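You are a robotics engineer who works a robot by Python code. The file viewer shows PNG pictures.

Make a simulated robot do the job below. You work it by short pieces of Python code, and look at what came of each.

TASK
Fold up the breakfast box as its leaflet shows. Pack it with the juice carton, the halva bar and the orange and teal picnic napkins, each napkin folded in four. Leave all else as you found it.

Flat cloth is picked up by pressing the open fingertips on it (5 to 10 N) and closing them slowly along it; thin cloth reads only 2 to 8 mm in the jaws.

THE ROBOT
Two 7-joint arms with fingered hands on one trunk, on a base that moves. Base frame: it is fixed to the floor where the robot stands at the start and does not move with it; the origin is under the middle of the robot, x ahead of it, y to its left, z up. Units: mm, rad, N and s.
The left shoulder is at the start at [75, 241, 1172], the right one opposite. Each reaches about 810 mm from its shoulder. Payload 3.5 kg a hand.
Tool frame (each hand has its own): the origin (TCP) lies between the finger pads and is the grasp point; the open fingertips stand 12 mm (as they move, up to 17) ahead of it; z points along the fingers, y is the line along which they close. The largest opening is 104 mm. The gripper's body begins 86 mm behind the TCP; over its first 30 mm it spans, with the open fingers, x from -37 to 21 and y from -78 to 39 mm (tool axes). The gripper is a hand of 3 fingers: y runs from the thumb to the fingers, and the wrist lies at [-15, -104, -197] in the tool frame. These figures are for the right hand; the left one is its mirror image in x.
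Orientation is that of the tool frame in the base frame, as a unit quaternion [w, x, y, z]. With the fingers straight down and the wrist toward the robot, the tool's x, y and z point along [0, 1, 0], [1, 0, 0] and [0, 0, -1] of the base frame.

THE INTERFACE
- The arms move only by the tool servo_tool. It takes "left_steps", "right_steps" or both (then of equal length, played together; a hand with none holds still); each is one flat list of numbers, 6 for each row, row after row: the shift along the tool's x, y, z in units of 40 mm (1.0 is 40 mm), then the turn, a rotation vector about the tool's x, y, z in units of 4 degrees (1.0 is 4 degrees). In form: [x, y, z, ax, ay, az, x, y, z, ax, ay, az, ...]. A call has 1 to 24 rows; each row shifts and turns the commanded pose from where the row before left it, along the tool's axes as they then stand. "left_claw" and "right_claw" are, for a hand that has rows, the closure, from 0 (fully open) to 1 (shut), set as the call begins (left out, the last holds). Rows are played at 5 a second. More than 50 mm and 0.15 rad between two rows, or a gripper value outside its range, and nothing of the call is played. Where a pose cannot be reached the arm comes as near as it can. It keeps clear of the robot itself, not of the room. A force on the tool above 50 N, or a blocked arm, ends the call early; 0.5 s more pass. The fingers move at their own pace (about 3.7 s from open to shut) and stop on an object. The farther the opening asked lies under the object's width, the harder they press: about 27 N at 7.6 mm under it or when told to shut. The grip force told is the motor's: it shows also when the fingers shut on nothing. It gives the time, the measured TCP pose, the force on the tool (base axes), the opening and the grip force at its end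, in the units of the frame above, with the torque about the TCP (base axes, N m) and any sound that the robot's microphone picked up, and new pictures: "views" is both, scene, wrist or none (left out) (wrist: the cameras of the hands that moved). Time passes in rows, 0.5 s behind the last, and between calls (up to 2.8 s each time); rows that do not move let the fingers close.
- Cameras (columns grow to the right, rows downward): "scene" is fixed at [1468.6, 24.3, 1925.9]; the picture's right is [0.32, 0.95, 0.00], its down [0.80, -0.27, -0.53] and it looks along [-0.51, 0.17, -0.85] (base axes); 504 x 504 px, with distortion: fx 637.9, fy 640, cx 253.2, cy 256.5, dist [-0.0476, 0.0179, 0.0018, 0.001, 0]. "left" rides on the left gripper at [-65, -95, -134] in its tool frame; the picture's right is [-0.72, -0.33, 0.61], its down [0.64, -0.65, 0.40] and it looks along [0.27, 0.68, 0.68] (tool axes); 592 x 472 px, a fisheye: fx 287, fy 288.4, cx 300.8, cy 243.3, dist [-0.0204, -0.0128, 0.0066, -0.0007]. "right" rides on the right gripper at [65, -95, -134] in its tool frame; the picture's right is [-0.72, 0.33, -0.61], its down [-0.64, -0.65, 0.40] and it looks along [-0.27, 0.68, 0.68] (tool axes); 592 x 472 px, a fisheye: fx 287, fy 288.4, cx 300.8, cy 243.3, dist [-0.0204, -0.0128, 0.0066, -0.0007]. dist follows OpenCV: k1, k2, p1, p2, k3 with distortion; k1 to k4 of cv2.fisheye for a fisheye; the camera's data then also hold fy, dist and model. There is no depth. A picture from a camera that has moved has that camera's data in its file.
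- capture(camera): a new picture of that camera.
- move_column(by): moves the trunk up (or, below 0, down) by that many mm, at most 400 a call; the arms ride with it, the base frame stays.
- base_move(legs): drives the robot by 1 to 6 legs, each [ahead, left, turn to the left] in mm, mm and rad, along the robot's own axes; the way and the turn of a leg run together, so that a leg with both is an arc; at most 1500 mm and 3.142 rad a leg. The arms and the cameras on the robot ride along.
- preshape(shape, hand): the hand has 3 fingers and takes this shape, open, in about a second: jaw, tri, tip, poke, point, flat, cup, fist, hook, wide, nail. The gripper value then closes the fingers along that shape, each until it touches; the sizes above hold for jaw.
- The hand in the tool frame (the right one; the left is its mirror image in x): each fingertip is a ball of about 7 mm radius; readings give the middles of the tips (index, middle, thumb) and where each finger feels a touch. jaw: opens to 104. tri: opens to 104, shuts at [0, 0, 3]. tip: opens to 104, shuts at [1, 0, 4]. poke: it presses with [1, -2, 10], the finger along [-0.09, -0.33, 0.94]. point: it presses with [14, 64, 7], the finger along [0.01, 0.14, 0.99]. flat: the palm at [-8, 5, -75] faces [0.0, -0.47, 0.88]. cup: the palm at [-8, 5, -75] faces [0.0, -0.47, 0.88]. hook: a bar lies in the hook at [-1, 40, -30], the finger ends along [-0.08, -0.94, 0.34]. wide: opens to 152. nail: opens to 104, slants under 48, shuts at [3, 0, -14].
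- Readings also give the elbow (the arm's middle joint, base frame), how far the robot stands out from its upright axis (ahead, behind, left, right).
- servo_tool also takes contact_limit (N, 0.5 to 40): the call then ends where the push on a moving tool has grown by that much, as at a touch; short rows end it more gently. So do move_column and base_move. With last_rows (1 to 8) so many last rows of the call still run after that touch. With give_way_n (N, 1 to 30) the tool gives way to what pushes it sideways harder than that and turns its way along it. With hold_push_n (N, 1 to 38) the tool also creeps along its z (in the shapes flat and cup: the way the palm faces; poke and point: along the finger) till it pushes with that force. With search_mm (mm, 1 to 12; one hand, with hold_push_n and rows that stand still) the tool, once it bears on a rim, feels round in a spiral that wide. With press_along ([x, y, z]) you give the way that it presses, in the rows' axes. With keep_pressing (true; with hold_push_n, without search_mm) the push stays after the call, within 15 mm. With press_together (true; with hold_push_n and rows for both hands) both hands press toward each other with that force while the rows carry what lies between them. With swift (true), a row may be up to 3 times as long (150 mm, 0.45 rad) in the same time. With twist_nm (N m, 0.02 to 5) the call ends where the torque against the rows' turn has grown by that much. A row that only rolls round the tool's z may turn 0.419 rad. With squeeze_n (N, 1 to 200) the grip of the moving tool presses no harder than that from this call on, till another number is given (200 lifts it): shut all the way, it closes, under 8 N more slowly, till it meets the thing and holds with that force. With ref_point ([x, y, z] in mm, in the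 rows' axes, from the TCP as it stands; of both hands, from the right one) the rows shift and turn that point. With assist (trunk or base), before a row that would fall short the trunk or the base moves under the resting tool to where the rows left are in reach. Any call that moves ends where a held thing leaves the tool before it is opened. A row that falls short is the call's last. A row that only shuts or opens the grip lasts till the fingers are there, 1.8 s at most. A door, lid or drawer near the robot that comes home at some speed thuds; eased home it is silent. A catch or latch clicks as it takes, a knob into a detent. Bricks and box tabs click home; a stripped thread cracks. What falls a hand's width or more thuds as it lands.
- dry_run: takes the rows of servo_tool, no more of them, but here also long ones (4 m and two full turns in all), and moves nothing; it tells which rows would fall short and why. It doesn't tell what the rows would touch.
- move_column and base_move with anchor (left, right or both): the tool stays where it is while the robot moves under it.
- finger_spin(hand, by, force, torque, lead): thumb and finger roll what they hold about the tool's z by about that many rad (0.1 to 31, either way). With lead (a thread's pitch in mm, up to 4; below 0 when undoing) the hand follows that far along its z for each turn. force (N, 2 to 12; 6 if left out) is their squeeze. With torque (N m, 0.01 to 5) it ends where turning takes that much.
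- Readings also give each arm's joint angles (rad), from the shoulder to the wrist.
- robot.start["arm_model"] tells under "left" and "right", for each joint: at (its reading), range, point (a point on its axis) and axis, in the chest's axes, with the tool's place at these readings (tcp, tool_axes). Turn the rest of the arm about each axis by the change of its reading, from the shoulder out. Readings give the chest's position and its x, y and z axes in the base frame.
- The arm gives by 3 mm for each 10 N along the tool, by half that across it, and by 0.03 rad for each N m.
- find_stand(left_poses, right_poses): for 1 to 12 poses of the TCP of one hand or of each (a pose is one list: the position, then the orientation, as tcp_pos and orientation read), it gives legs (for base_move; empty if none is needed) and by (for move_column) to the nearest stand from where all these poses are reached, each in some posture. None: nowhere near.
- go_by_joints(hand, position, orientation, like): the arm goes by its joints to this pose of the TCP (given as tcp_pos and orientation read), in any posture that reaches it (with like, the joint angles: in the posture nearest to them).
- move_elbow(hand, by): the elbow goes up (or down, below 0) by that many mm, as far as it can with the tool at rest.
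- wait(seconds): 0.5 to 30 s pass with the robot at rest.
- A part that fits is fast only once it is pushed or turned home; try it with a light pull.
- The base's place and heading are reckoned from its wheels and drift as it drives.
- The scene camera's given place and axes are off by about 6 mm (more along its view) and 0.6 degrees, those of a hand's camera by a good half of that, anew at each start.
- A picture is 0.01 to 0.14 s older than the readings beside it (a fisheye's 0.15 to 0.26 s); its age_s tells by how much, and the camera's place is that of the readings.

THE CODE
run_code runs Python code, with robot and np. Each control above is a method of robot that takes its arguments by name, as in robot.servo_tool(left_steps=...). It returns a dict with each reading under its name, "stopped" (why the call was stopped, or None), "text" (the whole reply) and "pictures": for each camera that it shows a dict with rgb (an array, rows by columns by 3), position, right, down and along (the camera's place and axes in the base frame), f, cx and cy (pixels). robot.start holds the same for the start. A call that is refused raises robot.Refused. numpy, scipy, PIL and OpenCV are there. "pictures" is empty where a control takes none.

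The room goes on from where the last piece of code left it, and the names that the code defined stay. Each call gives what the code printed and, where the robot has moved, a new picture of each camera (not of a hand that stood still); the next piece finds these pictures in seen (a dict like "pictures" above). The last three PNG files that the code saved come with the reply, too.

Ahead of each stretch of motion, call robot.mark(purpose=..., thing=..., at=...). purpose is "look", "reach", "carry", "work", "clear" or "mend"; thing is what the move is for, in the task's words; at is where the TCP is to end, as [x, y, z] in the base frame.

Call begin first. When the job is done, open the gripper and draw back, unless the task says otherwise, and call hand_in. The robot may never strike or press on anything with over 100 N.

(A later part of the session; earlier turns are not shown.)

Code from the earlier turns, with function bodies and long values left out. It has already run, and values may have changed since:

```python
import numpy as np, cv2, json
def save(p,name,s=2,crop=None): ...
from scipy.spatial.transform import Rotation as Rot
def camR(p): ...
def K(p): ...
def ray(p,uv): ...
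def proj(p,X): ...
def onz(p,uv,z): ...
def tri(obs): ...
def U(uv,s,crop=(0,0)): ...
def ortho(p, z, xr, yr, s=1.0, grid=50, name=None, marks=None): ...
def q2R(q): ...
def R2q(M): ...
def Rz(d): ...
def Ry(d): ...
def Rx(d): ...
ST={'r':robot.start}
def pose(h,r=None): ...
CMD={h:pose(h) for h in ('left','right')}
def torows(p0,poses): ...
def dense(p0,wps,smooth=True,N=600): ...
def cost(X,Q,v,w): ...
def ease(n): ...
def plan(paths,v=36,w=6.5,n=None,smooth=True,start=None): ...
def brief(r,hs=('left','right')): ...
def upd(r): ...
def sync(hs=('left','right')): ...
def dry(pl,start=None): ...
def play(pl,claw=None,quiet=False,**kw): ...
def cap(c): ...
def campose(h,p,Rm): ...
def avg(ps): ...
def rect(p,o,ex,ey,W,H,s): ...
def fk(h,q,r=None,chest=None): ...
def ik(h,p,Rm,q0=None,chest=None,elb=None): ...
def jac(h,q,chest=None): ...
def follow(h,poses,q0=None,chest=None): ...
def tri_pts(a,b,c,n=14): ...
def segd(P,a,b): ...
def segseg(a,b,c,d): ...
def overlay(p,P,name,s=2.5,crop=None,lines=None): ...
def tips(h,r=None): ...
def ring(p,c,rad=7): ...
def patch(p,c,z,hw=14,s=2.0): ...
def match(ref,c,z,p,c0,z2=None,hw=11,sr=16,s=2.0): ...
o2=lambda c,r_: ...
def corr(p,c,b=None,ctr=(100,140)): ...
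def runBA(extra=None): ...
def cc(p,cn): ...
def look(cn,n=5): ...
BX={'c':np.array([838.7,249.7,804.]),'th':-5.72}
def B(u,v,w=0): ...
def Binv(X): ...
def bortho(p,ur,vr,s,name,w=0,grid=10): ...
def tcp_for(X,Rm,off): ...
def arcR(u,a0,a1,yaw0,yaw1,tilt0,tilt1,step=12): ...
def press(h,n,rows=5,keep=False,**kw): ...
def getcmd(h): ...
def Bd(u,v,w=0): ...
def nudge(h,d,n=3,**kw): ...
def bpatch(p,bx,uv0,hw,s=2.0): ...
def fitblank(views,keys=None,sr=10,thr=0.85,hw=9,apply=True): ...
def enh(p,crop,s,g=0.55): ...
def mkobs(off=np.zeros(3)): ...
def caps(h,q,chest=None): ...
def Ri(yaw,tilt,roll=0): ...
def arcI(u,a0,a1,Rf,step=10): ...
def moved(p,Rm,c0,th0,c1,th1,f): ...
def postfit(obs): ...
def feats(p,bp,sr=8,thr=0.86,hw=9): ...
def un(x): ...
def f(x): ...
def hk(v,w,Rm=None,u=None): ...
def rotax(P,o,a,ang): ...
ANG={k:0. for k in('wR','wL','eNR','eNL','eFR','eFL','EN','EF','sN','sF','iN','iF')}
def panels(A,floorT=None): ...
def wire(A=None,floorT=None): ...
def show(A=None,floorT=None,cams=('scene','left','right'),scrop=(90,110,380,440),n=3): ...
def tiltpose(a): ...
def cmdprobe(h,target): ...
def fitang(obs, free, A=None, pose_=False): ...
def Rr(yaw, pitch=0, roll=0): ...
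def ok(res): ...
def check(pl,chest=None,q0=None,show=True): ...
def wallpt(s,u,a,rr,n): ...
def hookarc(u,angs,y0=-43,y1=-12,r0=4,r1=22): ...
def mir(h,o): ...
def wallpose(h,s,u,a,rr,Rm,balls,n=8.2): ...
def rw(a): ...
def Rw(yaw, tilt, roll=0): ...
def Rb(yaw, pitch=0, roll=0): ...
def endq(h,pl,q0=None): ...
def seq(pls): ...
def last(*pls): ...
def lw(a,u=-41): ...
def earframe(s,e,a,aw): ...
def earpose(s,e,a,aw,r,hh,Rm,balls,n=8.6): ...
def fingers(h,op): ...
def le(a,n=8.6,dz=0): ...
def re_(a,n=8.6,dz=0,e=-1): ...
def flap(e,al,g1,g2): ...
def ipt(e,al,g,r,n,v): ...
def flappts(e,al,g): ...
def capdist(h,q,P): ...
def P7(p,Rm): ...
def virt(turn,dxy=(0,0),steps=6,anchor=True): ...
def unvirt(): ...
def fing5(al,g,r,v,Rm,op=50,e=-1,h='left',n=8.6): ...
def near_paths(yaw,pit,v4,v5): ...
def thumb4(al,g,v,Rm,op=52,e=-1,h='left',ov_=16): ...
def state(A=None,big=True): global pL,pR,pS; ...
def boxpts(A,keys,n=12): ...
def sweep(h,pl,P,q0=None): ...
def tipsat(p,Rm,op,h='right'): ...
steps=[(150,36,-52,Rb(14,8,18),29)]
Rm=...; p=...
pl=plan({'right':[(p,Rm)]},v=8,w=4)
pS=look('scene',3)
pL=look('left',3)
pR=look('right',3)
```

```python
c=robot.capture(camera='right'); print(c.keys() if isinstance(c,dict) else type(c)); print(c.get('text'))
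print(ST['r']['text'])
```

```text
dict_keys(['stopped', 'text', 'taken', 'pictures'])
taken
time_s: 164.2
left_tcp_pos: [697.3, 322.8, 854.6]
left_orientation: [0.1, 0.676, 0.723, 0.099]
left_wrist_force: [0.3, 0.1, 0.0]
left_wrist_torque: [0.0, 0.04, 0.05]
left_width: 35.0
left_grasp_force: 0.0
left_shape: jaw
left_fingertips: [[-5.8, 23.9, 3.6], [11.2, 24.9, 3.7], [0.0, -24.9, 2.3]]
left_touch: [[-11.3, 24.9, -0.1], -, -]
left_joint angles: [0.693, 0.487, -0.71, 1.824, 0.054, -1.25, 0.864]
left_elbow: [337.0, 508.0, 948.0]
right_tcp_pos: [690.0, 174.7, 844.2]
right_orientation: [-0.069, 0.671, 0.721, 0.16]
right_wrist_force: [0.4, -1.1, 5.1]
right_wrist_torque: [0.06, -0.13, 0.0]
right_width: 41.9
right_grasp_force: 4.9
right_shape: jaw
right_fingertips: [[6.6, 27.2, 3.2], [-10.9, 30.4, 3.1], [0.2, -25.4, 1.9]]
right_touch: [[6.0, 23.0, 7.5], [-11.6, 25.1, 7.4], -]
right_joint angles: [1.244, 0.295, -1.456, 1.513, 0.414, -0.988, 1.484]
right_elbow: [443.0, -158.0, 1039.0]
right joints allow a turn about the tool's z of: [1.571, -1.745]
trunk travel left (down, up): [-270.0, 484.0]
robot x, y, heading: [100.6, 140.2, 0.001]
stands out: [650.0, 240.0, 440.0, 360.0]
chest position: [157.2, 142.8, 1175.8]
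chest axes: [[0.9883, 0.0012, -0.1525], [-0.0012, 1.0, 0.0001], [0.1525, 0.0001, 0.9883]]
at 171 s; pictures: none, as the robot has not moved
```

```python
Rm=Rb(6,4,9); op=22
pT=tcp_for(B(-147.5,-52,33),Rm,[0,-8-op/2,3]); print(pT,tipsat(pT,Rm,op))
RL=Rb(13,16,-3)
pl=plan({'left':[(CMD['left'][0]+[18,10,10],None),(np.array([765,338,900.]),RL)],'right':[(pT,Rm)]},v=22,w=3)
seq([pl]); print(seq.good,len(pl['left']))
```

```text
[687.95 179.16 840.06] [array([-110.8,  -42.4,   35.5]), array([-109.1,  -59.1,   32.9]), array([-147.5,  -52. ,   33. ])]
left n 5 err 0.0 {'stand': (21, 'fore', 4), 'shelf': (301, 'cam', 4), 'table': (97, 'up', 0)} el [383.09 494.82 981.1 ] q [0.9, 0.44, -0.66, 1.59, 0.21, -1.19, 0.76] margin 0.72
right n 5 err 0.0 {'stand': (244, 'cam', 4), 'shelf': (122, 'fore', 0), 'table': (135, 'wr', 0)} el [ 453.88 -114.2  1050.21] q [1.3, 0.15, -1.48, 1.4, 0.47, -1.23, 1.49] margin 0.55
 arms apart (14, 'cam', 'cam', 2)
True 5
at 171 s; pictures: none, as the robot has not moved
```

```python
robot.mark(purpose='work',thing='breakfast box: press the near inner wall out against the ears',at=pT.round().tolist())
r=play(pl,claw={'right':1-20/104,'left':1-38/104},squeeze_n=16)
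print(r['right_fingertips'],[Binv(t).round(1) for t in tips('right')])
ANG.update(sN=80,iN=80,EN=90)
pS=look('scene',3); pL=look('left',3); pR=look('right',3)
fitblank([pS],keys=['sFL0','sFL1','sFR0','sFR1','cFL','cFR','iFL','iFR'],sr=20)
print([Binv(t).round(1) for t in tips('right')])
overlay(pS,None,'s.png',9,(165,185,285,255),wire(ANG)); overlay(pL,None,'l.png',3,(260,40,592,400),wire(ANG)); overlay(pR,None,'r.png',3.5,(100,90,440,400),wire(ANG))
```

```text
t=173.0 stopped=None
 left p=[763.6 337.1 900.9] err=[-1.4 -0.9  0.9]/0.4deg F=[0.0, -0.2, -0.3] w=37.8 g=0.1 el=[382.0, 494.0, 980.0]
 right p=[688.5 179.1 840.4] err=[ 0.55 -0.06  0.34]/0.3deg F=[-0.9, -1.2, 4.0] w=33.8 g=5.5 el=[455.0, -115.0, 1052.0]
  * right_touch: [[5.4, 18.8, 7.2], None, [-1.2, -15.2, 2.1]]
  * left joints allow a turn about the tool's z of: [1.92, -1.92]
  * right joints allow a turn about the tool's z of: [0.698, -0.873]
[[6.3, 22.9, 4.1], [-10.9, 25.3, 3.7], [0.4, -21.8, 2.2]] [array([-105.9,  -41.7,   36.2]), array([-101.8,  -58.4,   34. ]), array([-149.8,  -52. ,   34. ])]
fit n=6 [819.22, 210.38, -8.87] med res 0.18
[array([-102.1,  -42. ,   36.2]), array([-97.8, -58.7,  34. ]), array([-145.9,  -52.4,   34. ])]
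at 173 s; pictures: scene, right, left, s.png, l.png, r.png
```

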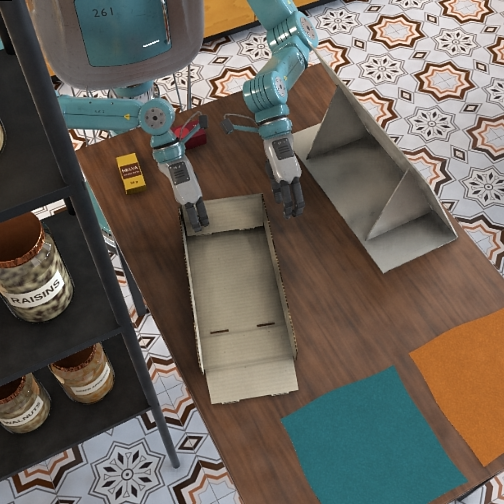

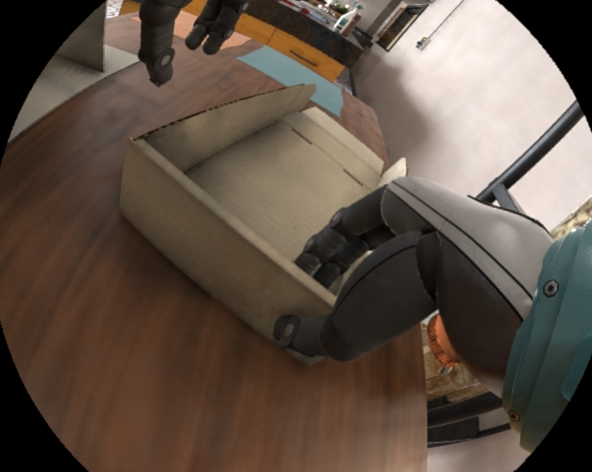

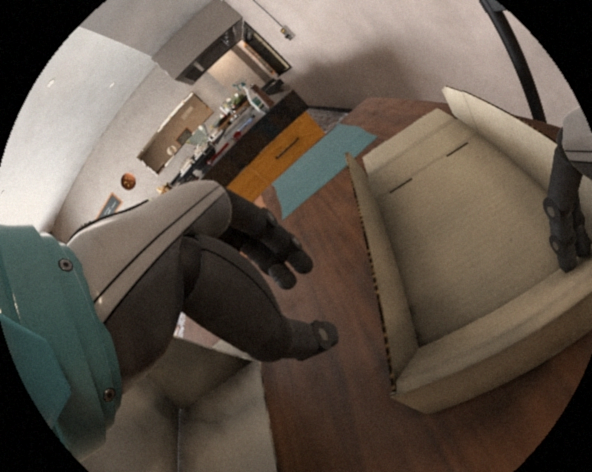

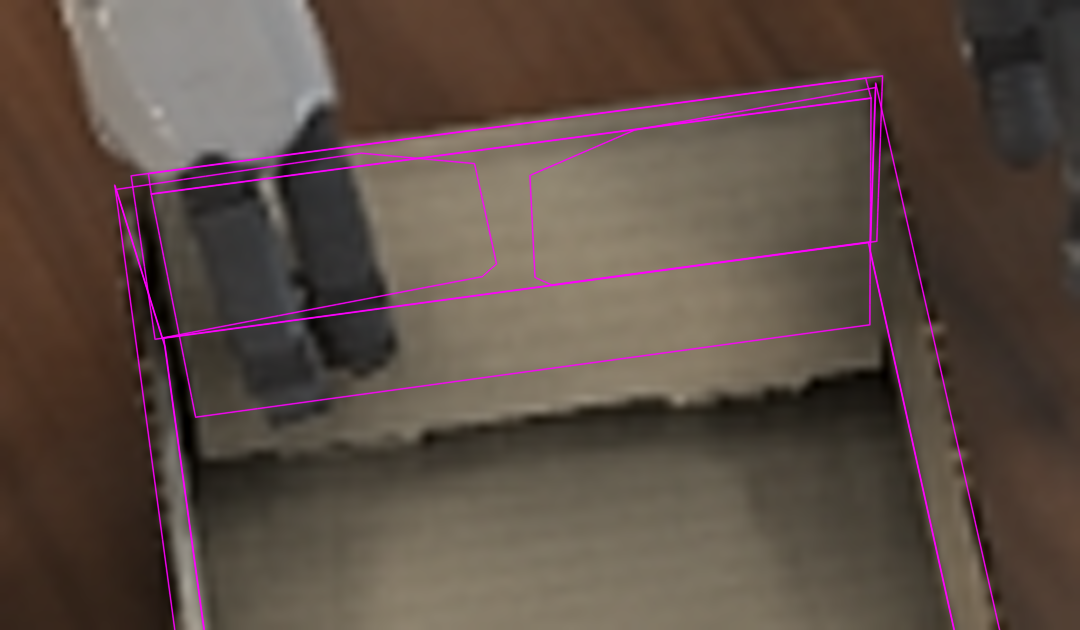

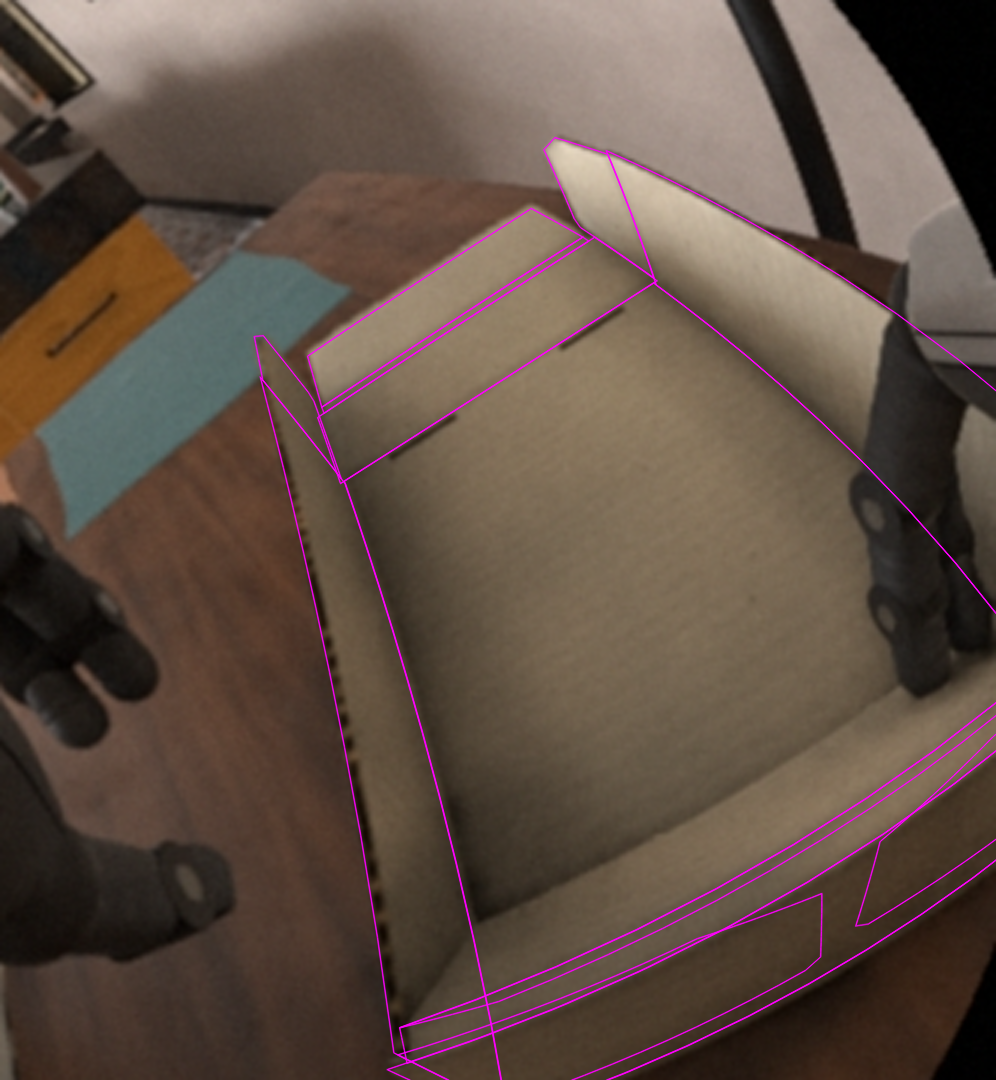

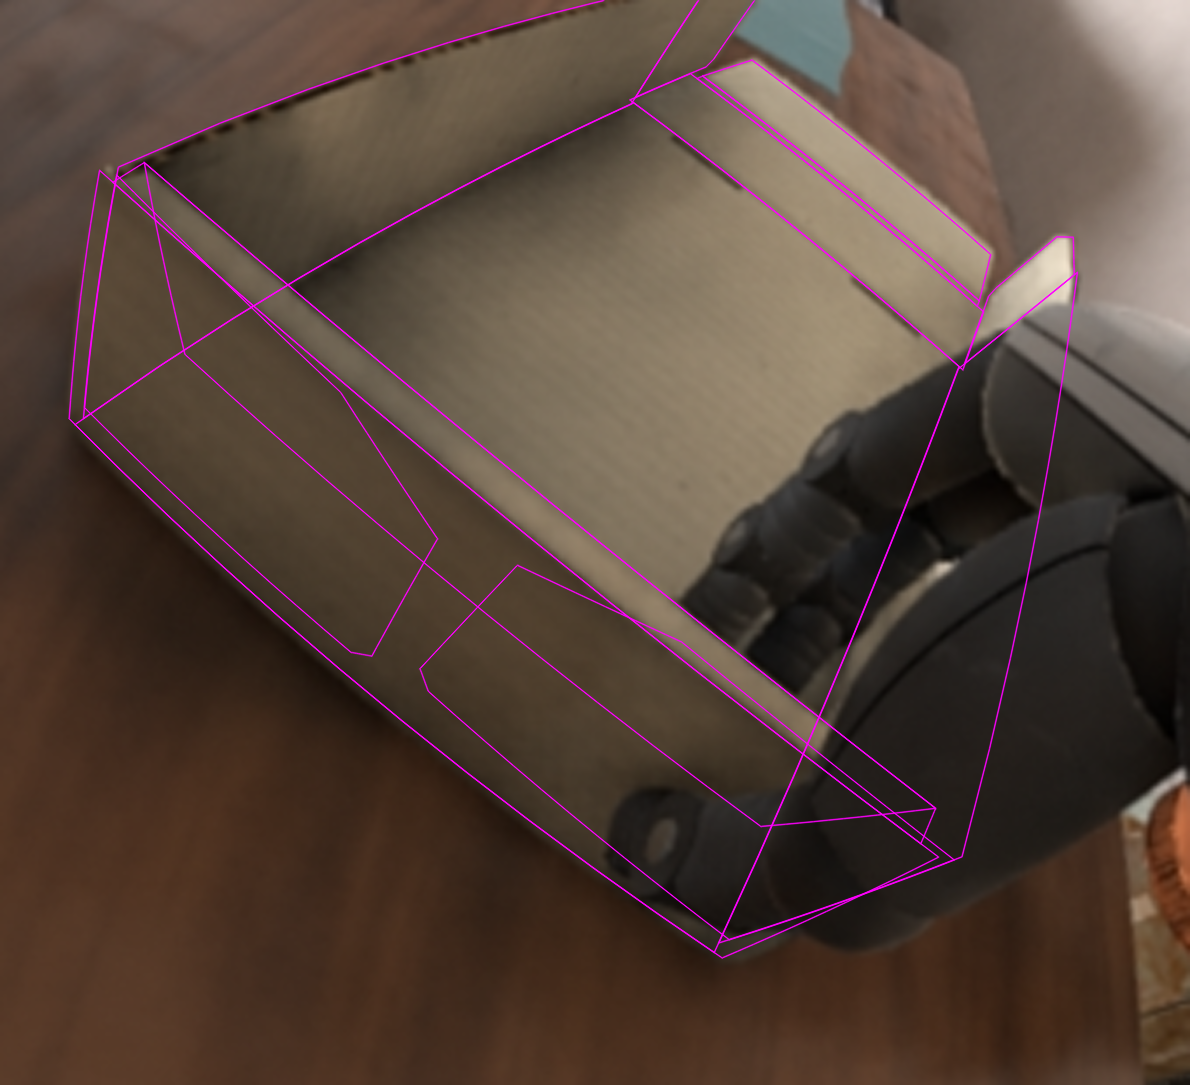

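```python
Rm=Rb(3,2,5); op=22
pT=tcp_for(B(-146.5,-50,31),Rm,[0,-8-op/2,3]); print(pT,tipsat(pT,Rm,op))
pl=plan({'right':[(pT,Rm)]},n=6)
seq([pl]); print(seq.good)
if seq.good:
    robot.mark(purpose='work',thing='breakfast box: press the near inner wall out against the ears',at=pT.round().tolist())
    r=play(pl,claw={'right':1.0},squeeze_n=200)
    print(r['right_fingertips'],[Binv(t).round(1) for t in tips('right')])
    pS=look('scene',3); pL=look('left',3); pR=look('right',3)
    fitblank([pS],keys=['sFL0','sFL1','sFR0','sFR1','cFL','cFR','iFL','iFR'],sr=20)
    print([Binv(t).round(1) for t in tips('right')])
    overlay(pS,None,'s.png',9,(165,180,285,250),wire(ANG)); save(pL,'l.png',4,crop=(360,160,592,440)); save(pR,'r.png',3.5,crop=(100,90,440,400))
```

```text
[685.51 181.32 837.45] [array([-109.4,  -42.1,   31.8]), array([-108.5,  -59. ,   30.3]), array([-146.5,  -50. ,   31. ])]
right n 6 err 0.0 {'stand': (226, 'cam', 5), 'shelf': (134, 'fore', 0), 'table': (142, 'wr', 0)} el [ 456.74  -92.71 1056.63] q [1.32, 0.08, -1.5, 1.32, 0.51, -1.31, 1.48] margin 0.48
 arms apart (14, 'cam', 'cam', 5)
True
t=174.7 stopped=None
 left p=[763.9 338.2 901.1] err=[-1.1  0.2  1.1]/0.4deg F=[0.0, -0.2, 0.1] w=37.8 g=0.1 el=[382.0, 494.0, 980.0]
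 right p=[686.1 182.3 836.3] err=[ 0.59  0.98 -1.15]/0.1deg F=[-0.1, -0.2, 1.8] w=24.5 g=14.1 el=[457.0, -92.0, 1055.0]
  * right_touch: [[5.7, 14.3, 4.9], [-12.1, 12.8, 5.5], [-0.3, -8.1, 2.2]]
  * right joints allow a turn about the tool's z of: [0.524, -1.047]
[[5.4, 17.3, 4.1], [-11.1, 19.2, 2.8], [-0.1, -13.5, 2.4]] [array([-110.1,  -41.7,   30.5]), array([-107.4,  -58.1,   30.4]), array([-140.6,  -48.8,   30.6])]
fit n=6 [822.84, 210.89, -8.85] med res 0.10
[array([-113.6,  -42.7,   30.5]), array([-110.9,  -59.1,   30.4]), array([-144.1,  -49.8,   30.6])]
at 175 s; pictures: scene, right, s.png, l.png, r.png
```

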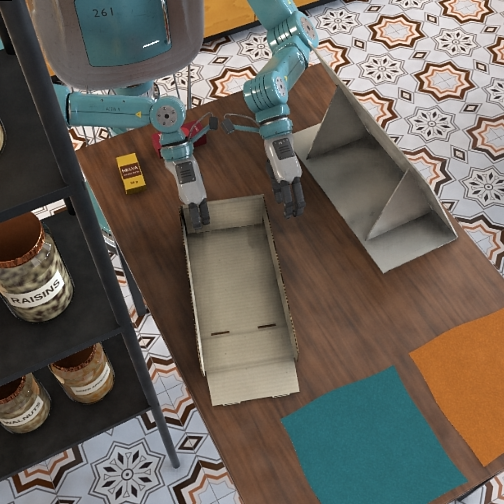

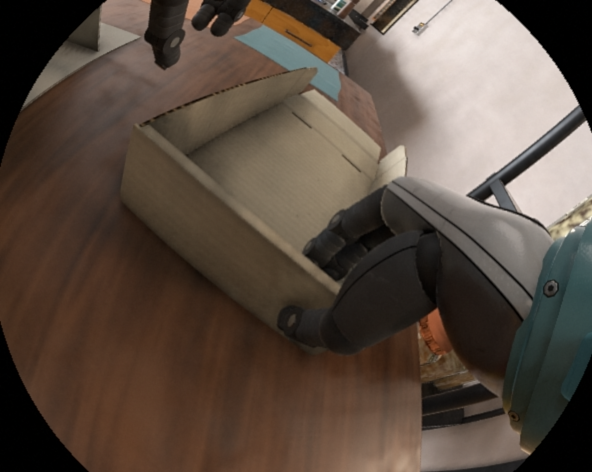

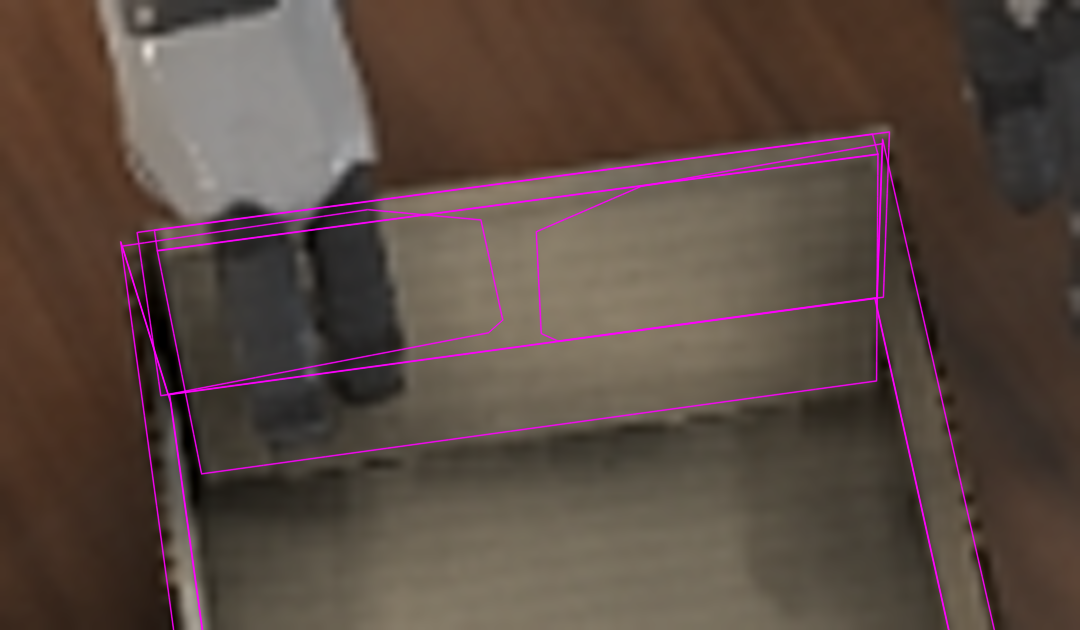

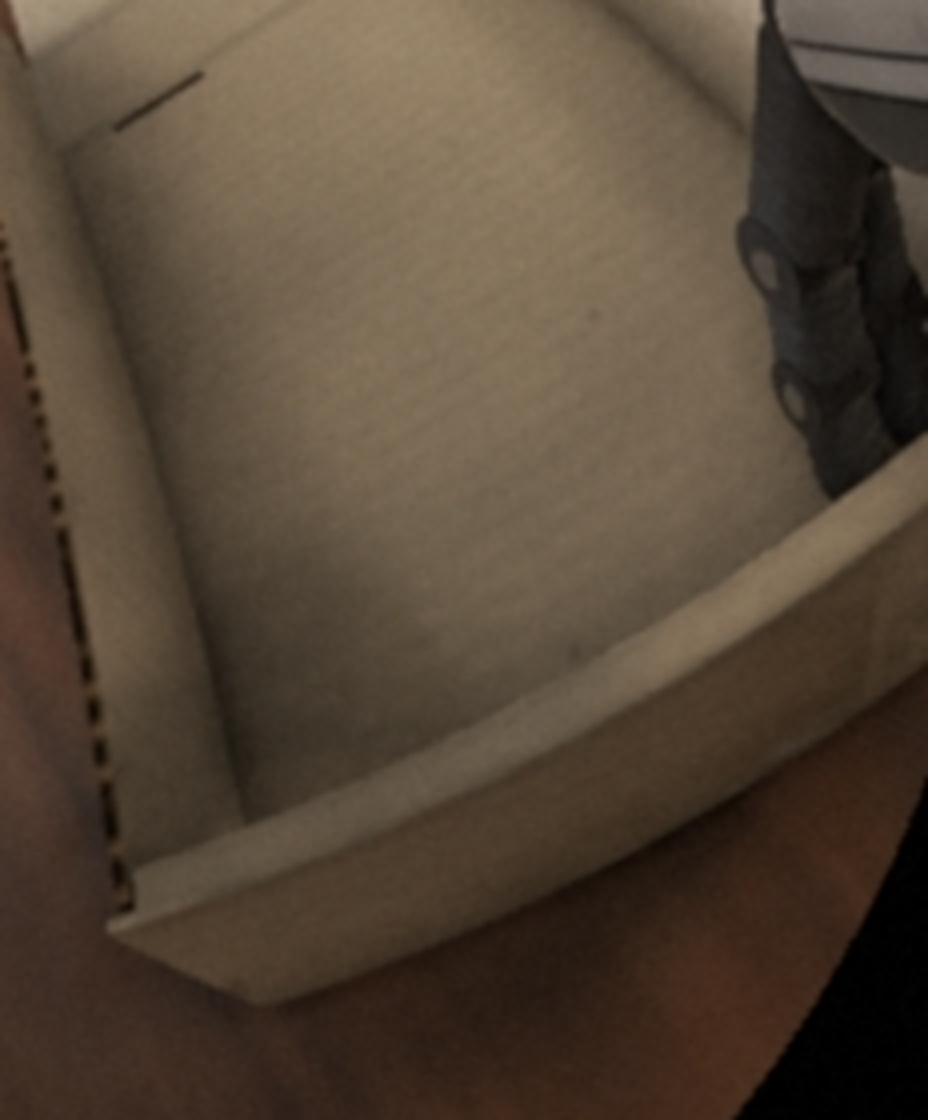

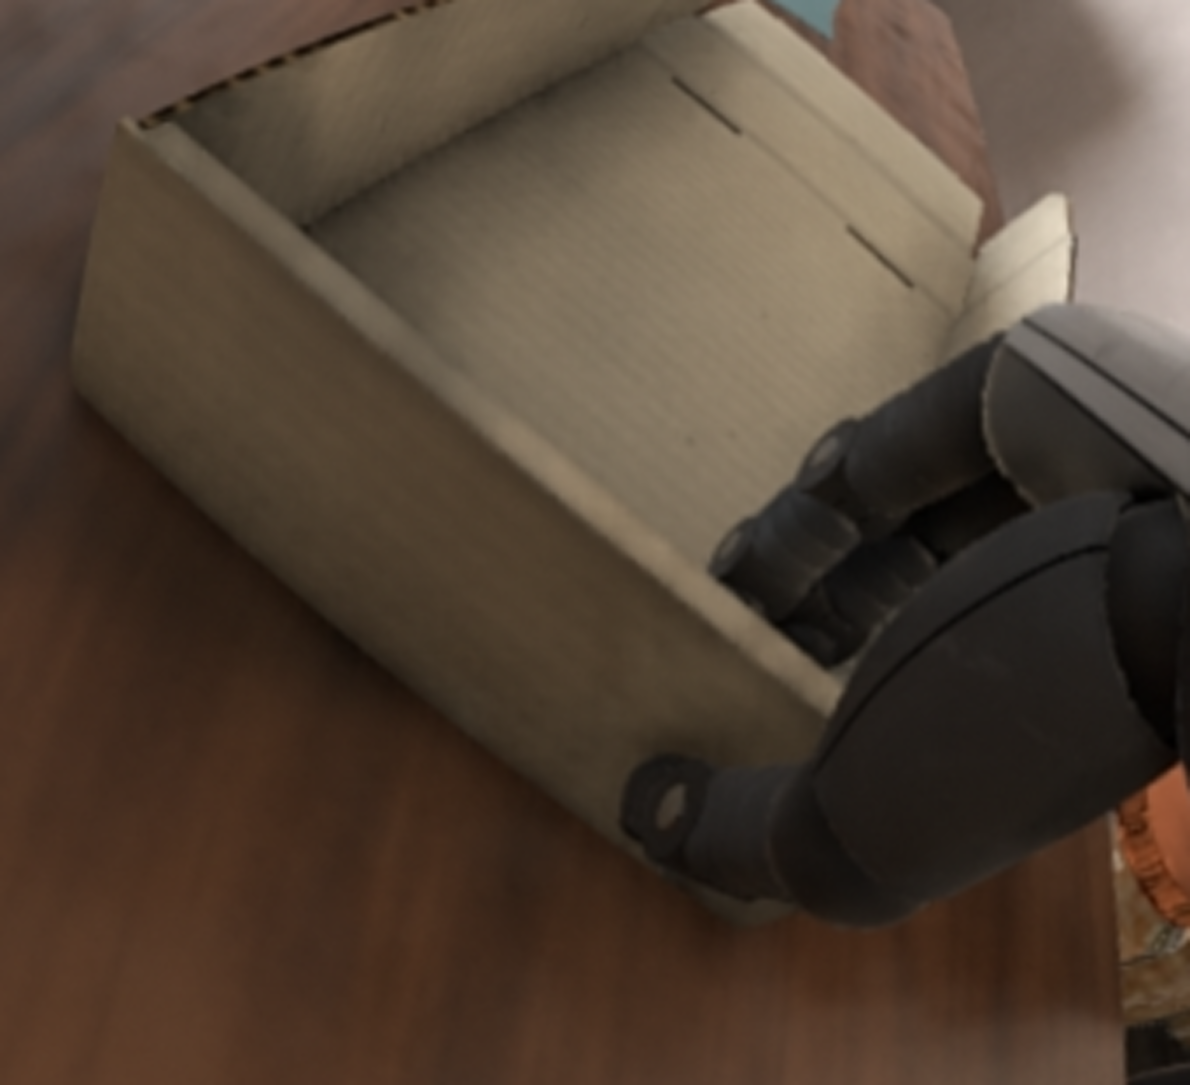

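```python
r=upd(robot.wait(seconds=1.0)); brief(r); print(r['right_fingertips'],[Binv(t).round(1) for t in tips('right')])
```

```text
t=175.7 stopped=None
 left p=[763.8 338.3 901.1] err=[-1.2  0.3  1.1]/0.4deg F=[0.2, -0.2, -0.3] w=37.8 g=0.1 el=[382.0, 494.0, 980.0]
 right p=[686.1 182.3 836.6] err=[ 0.59  0.98 -0.85]/0.2deg F=[-0.9, -0.3, 1.7] w=21.1 g=22.4 el=[457.0, -92.0, 1055.0]
  * left_mean force: [0.13, -0.25, 0.0]
  * right_mean force: [-0.19, -0.11, 1.77]
  * right_touch: [[5.9, 12.3, 5.3], [-11.1, 11.9, 5.4], [-0.6, -9.6, 2.4]]
[[5.8, 15.9, 3.4], [-10.7, 16.7, 2.9], [-0.1, -13.5, 2.4]] [array([-115. ,  -42.4,   31.5]), array([-113.4,  -58.9,   30.5]), array([-144.1,  -49.8,   30.9])]
at 176 s; pictures: scene, right
```

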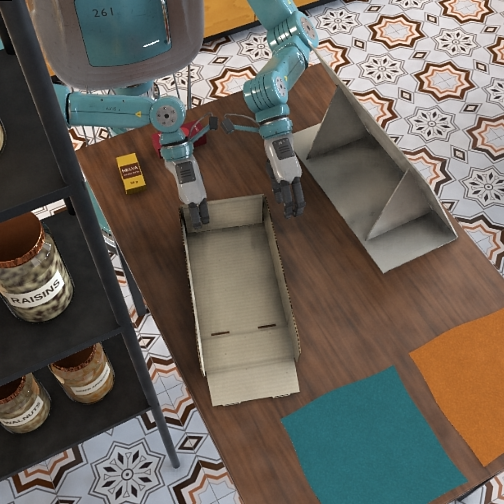

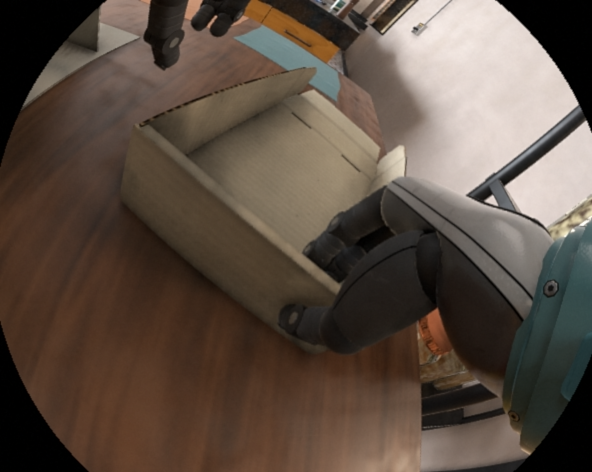

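```python
pS=look('scene',6); pL=look('left',4); pR=look('right',4)
fitblank([pS],keys=['sFL0','sFL1','sFR0','sFR1','cFL','cFR','iFL','iFR'],sr=10)
ANG.update(sN=80,iN=85,EN=91,wL=87,wR=87)
save(pS,'s.png',12,crop=(170,185,280,250)); overlay(pS,None,'s2.png',12,(170,185,280,250),wire(ANG)); overlay(pR,None,'r.png',4.5,(100,90,380,380),wire(ANG))
```

```text
fit n=6 [823.36, 211.0, -8.79] med res 0.08
at 176 s; pictures: s.png, s2.png, r.png
```

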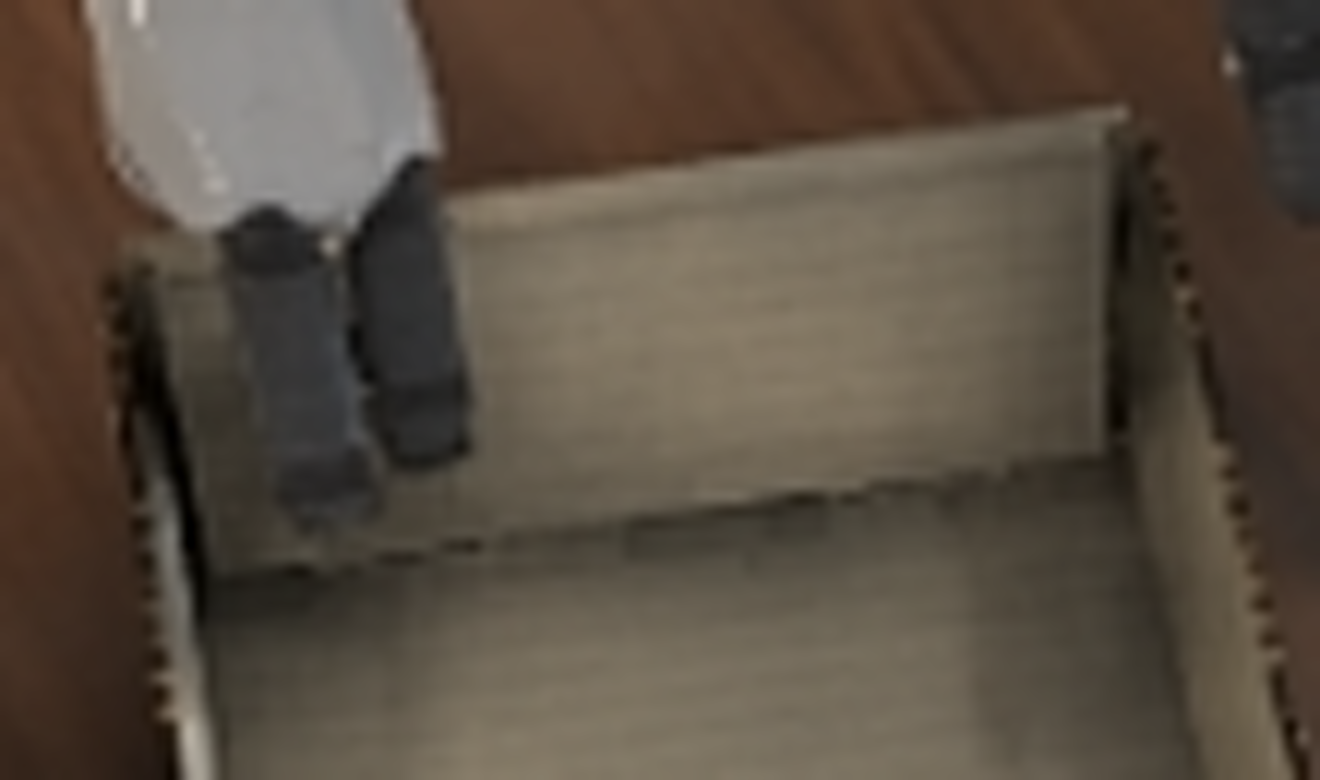

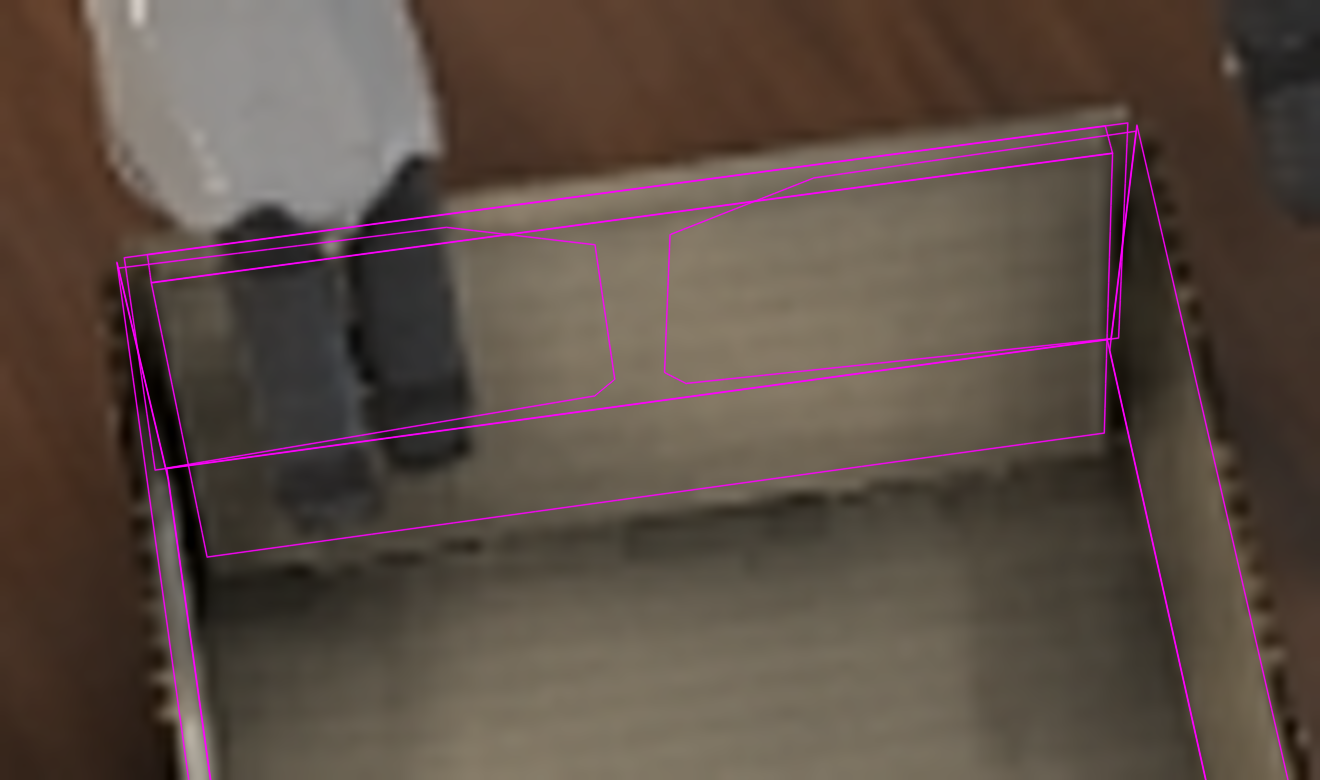

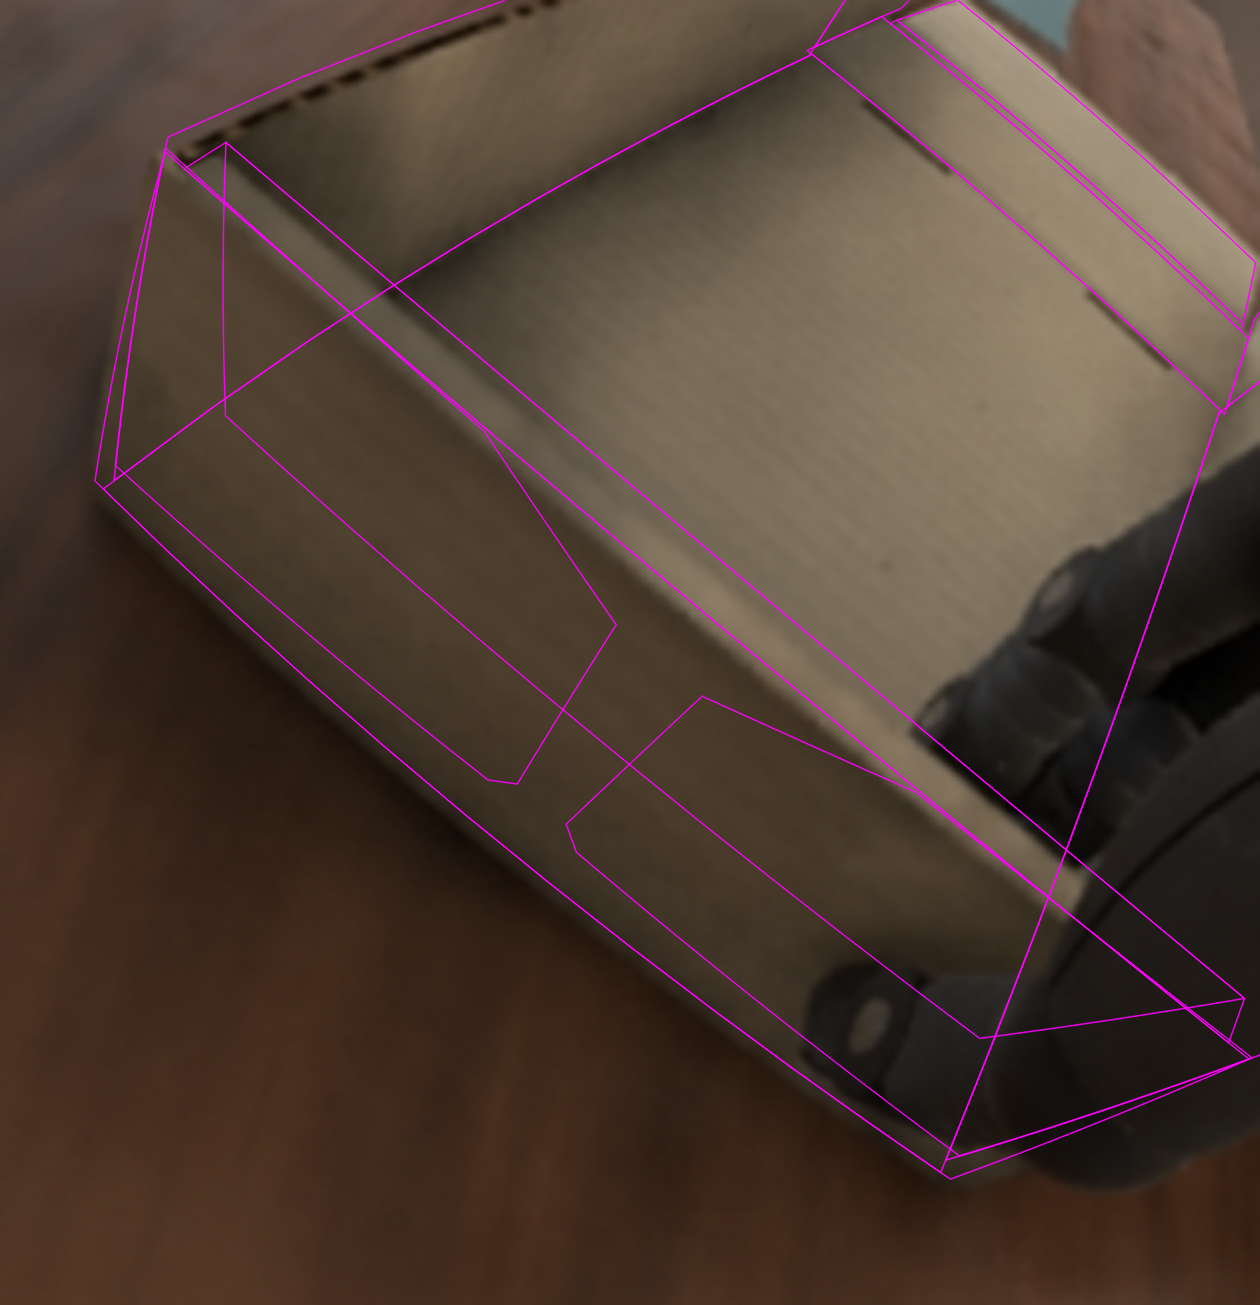

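```python
r=upd(robot.wait(seconds=1.5)); brief(r); print(r['right_fingertips'],[Binv(t).round(1) for t in tips('right')], r['right_wrist_torque'])
```

```text
t=177.3 stopped=None
 left p=[763.9 338.3 901.1] err=[-1.1  0.3  1.1]/0.4deg F=[0.0, -0.3, 0.2] w=37.8 g=0.1 el=[382.0, 494.0, 980.0]
 right p=[686.3 182.6 836.8] err=[ 0.79  1.28 -0.65]/0.2deg F=[0.0, 0.6, 2.4] w=18.3 g=27.1 el=[457.0, -92.0, 1055.0]
  * left_mean force: [0.11, -0.28, -0.01]
  * right_mean force: [-0.53, 0.03, 2.15]
  * right_touch: [[4.3, 12.2, 4.4], [-10.7, 12.1, 5.6], [0.0, -7.8, 1.4]]
[[5.6, 16.3, 4.4], [-10.7, 16.7, 2.9], [-0.4, -13.2, 2.8]] [array([-115. ,  -42.3,   30.7]), array([-113.8,  -58.6,   30.8]), array([-144.2,  -49.8,   30.7])] [0.07, -0.06, 0.09]
at 177 s; pictures: scene
```

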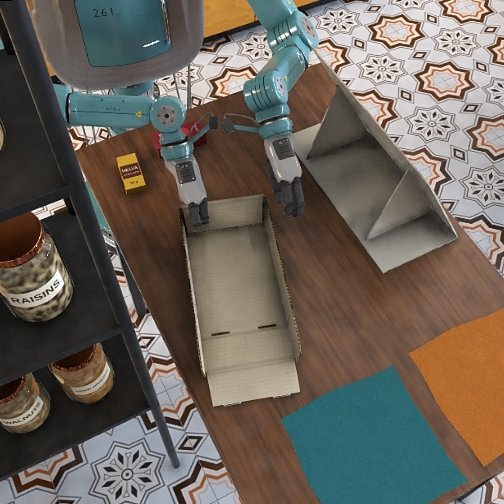

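```python
def rotabout(P,c,axis,deg):
    Q=Rot.from_rotvec(np.radians(deg)*np.array(axis,float)).as_matrix()
    return (c+Q@(P[0]-c),Q@P[1])
P0=CMD['right']; axv=-Bd(0,1,0) if 'Bd' in dir() else None
axv=-(B(0,1,0)-B(0,0,0))
c=B(-140,-50,20)
P1=rotabout(P0,c,axv,7); print(P1[0],P1[1][:,2],P0[1][:,2])
pl=plan({'right':[P1]},n=5); seq([pl]); print(seq.good)
if seq.good:
    robot.mark(purpose='work',thing='breakfast box: press the near inner wall out against the ears',at=P1[0].round().tolist())
    r=play(pl); print(r['right_fingertips'],r['right_wrist_torque'])
    pS=look('scene',3); pL=look('left',2); pR=look('right',2)
    save(pS,'s.png',12,crop=(170,185,280,250)); save(pL,'l.png',2.4); save(pR,'r.png',3.5,crop=(100,50,440,400))
```

```text
[683.68 181.61 838.35] [ 0.16  0.06 -0.98] [ 0.04  0.08 -1.  ]
right n 5 err 0.0 {'stand': (222, 'cam', 4), 'shelf': (141, 'fore', 0), 'table': (136, 'wr', 4)} el [ 454.17  -96.77 1050.23] q [1.3, 0.09, -1.55, 1.4, 0.36, -1.34, 1.58] margin 0.48
 arms apart (18, 'cam', 'cam', 0)
True
t=179.2 stopped=None
 left p=[764.1 338.2 901. ] err=[-0.9  0.2  1. ]/0.4deg F=[0.3, -0.3, -0.2] w=37.8 g=0.0 el=[382.0, 494.0, 980.0]
 right p=[683.4 182.2 837.6] err=[-0.28  0.59 -0.75]/0.3deg F=[0.1, -0.2, -0.3] w=16.4 g=27.1 el=[454.0, -96.0, 1048.0]
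  * right_touch: [[4.1, 11.6, 3.9], [-12.4, 10.2, 3.2], [-1.4, -4.7, 2.1]]
  * right joints allow a turn about the tool's z of: [0.698, -1.047]
[[4.0, 15.3, 3.8], [-11.8, 14.6, 3.5], [-1.0, -10.2, 1.5]] [0.04, 0.03, 0.03]
at 182 s; pictures: scene, right, s.png, l.png, r.png
```

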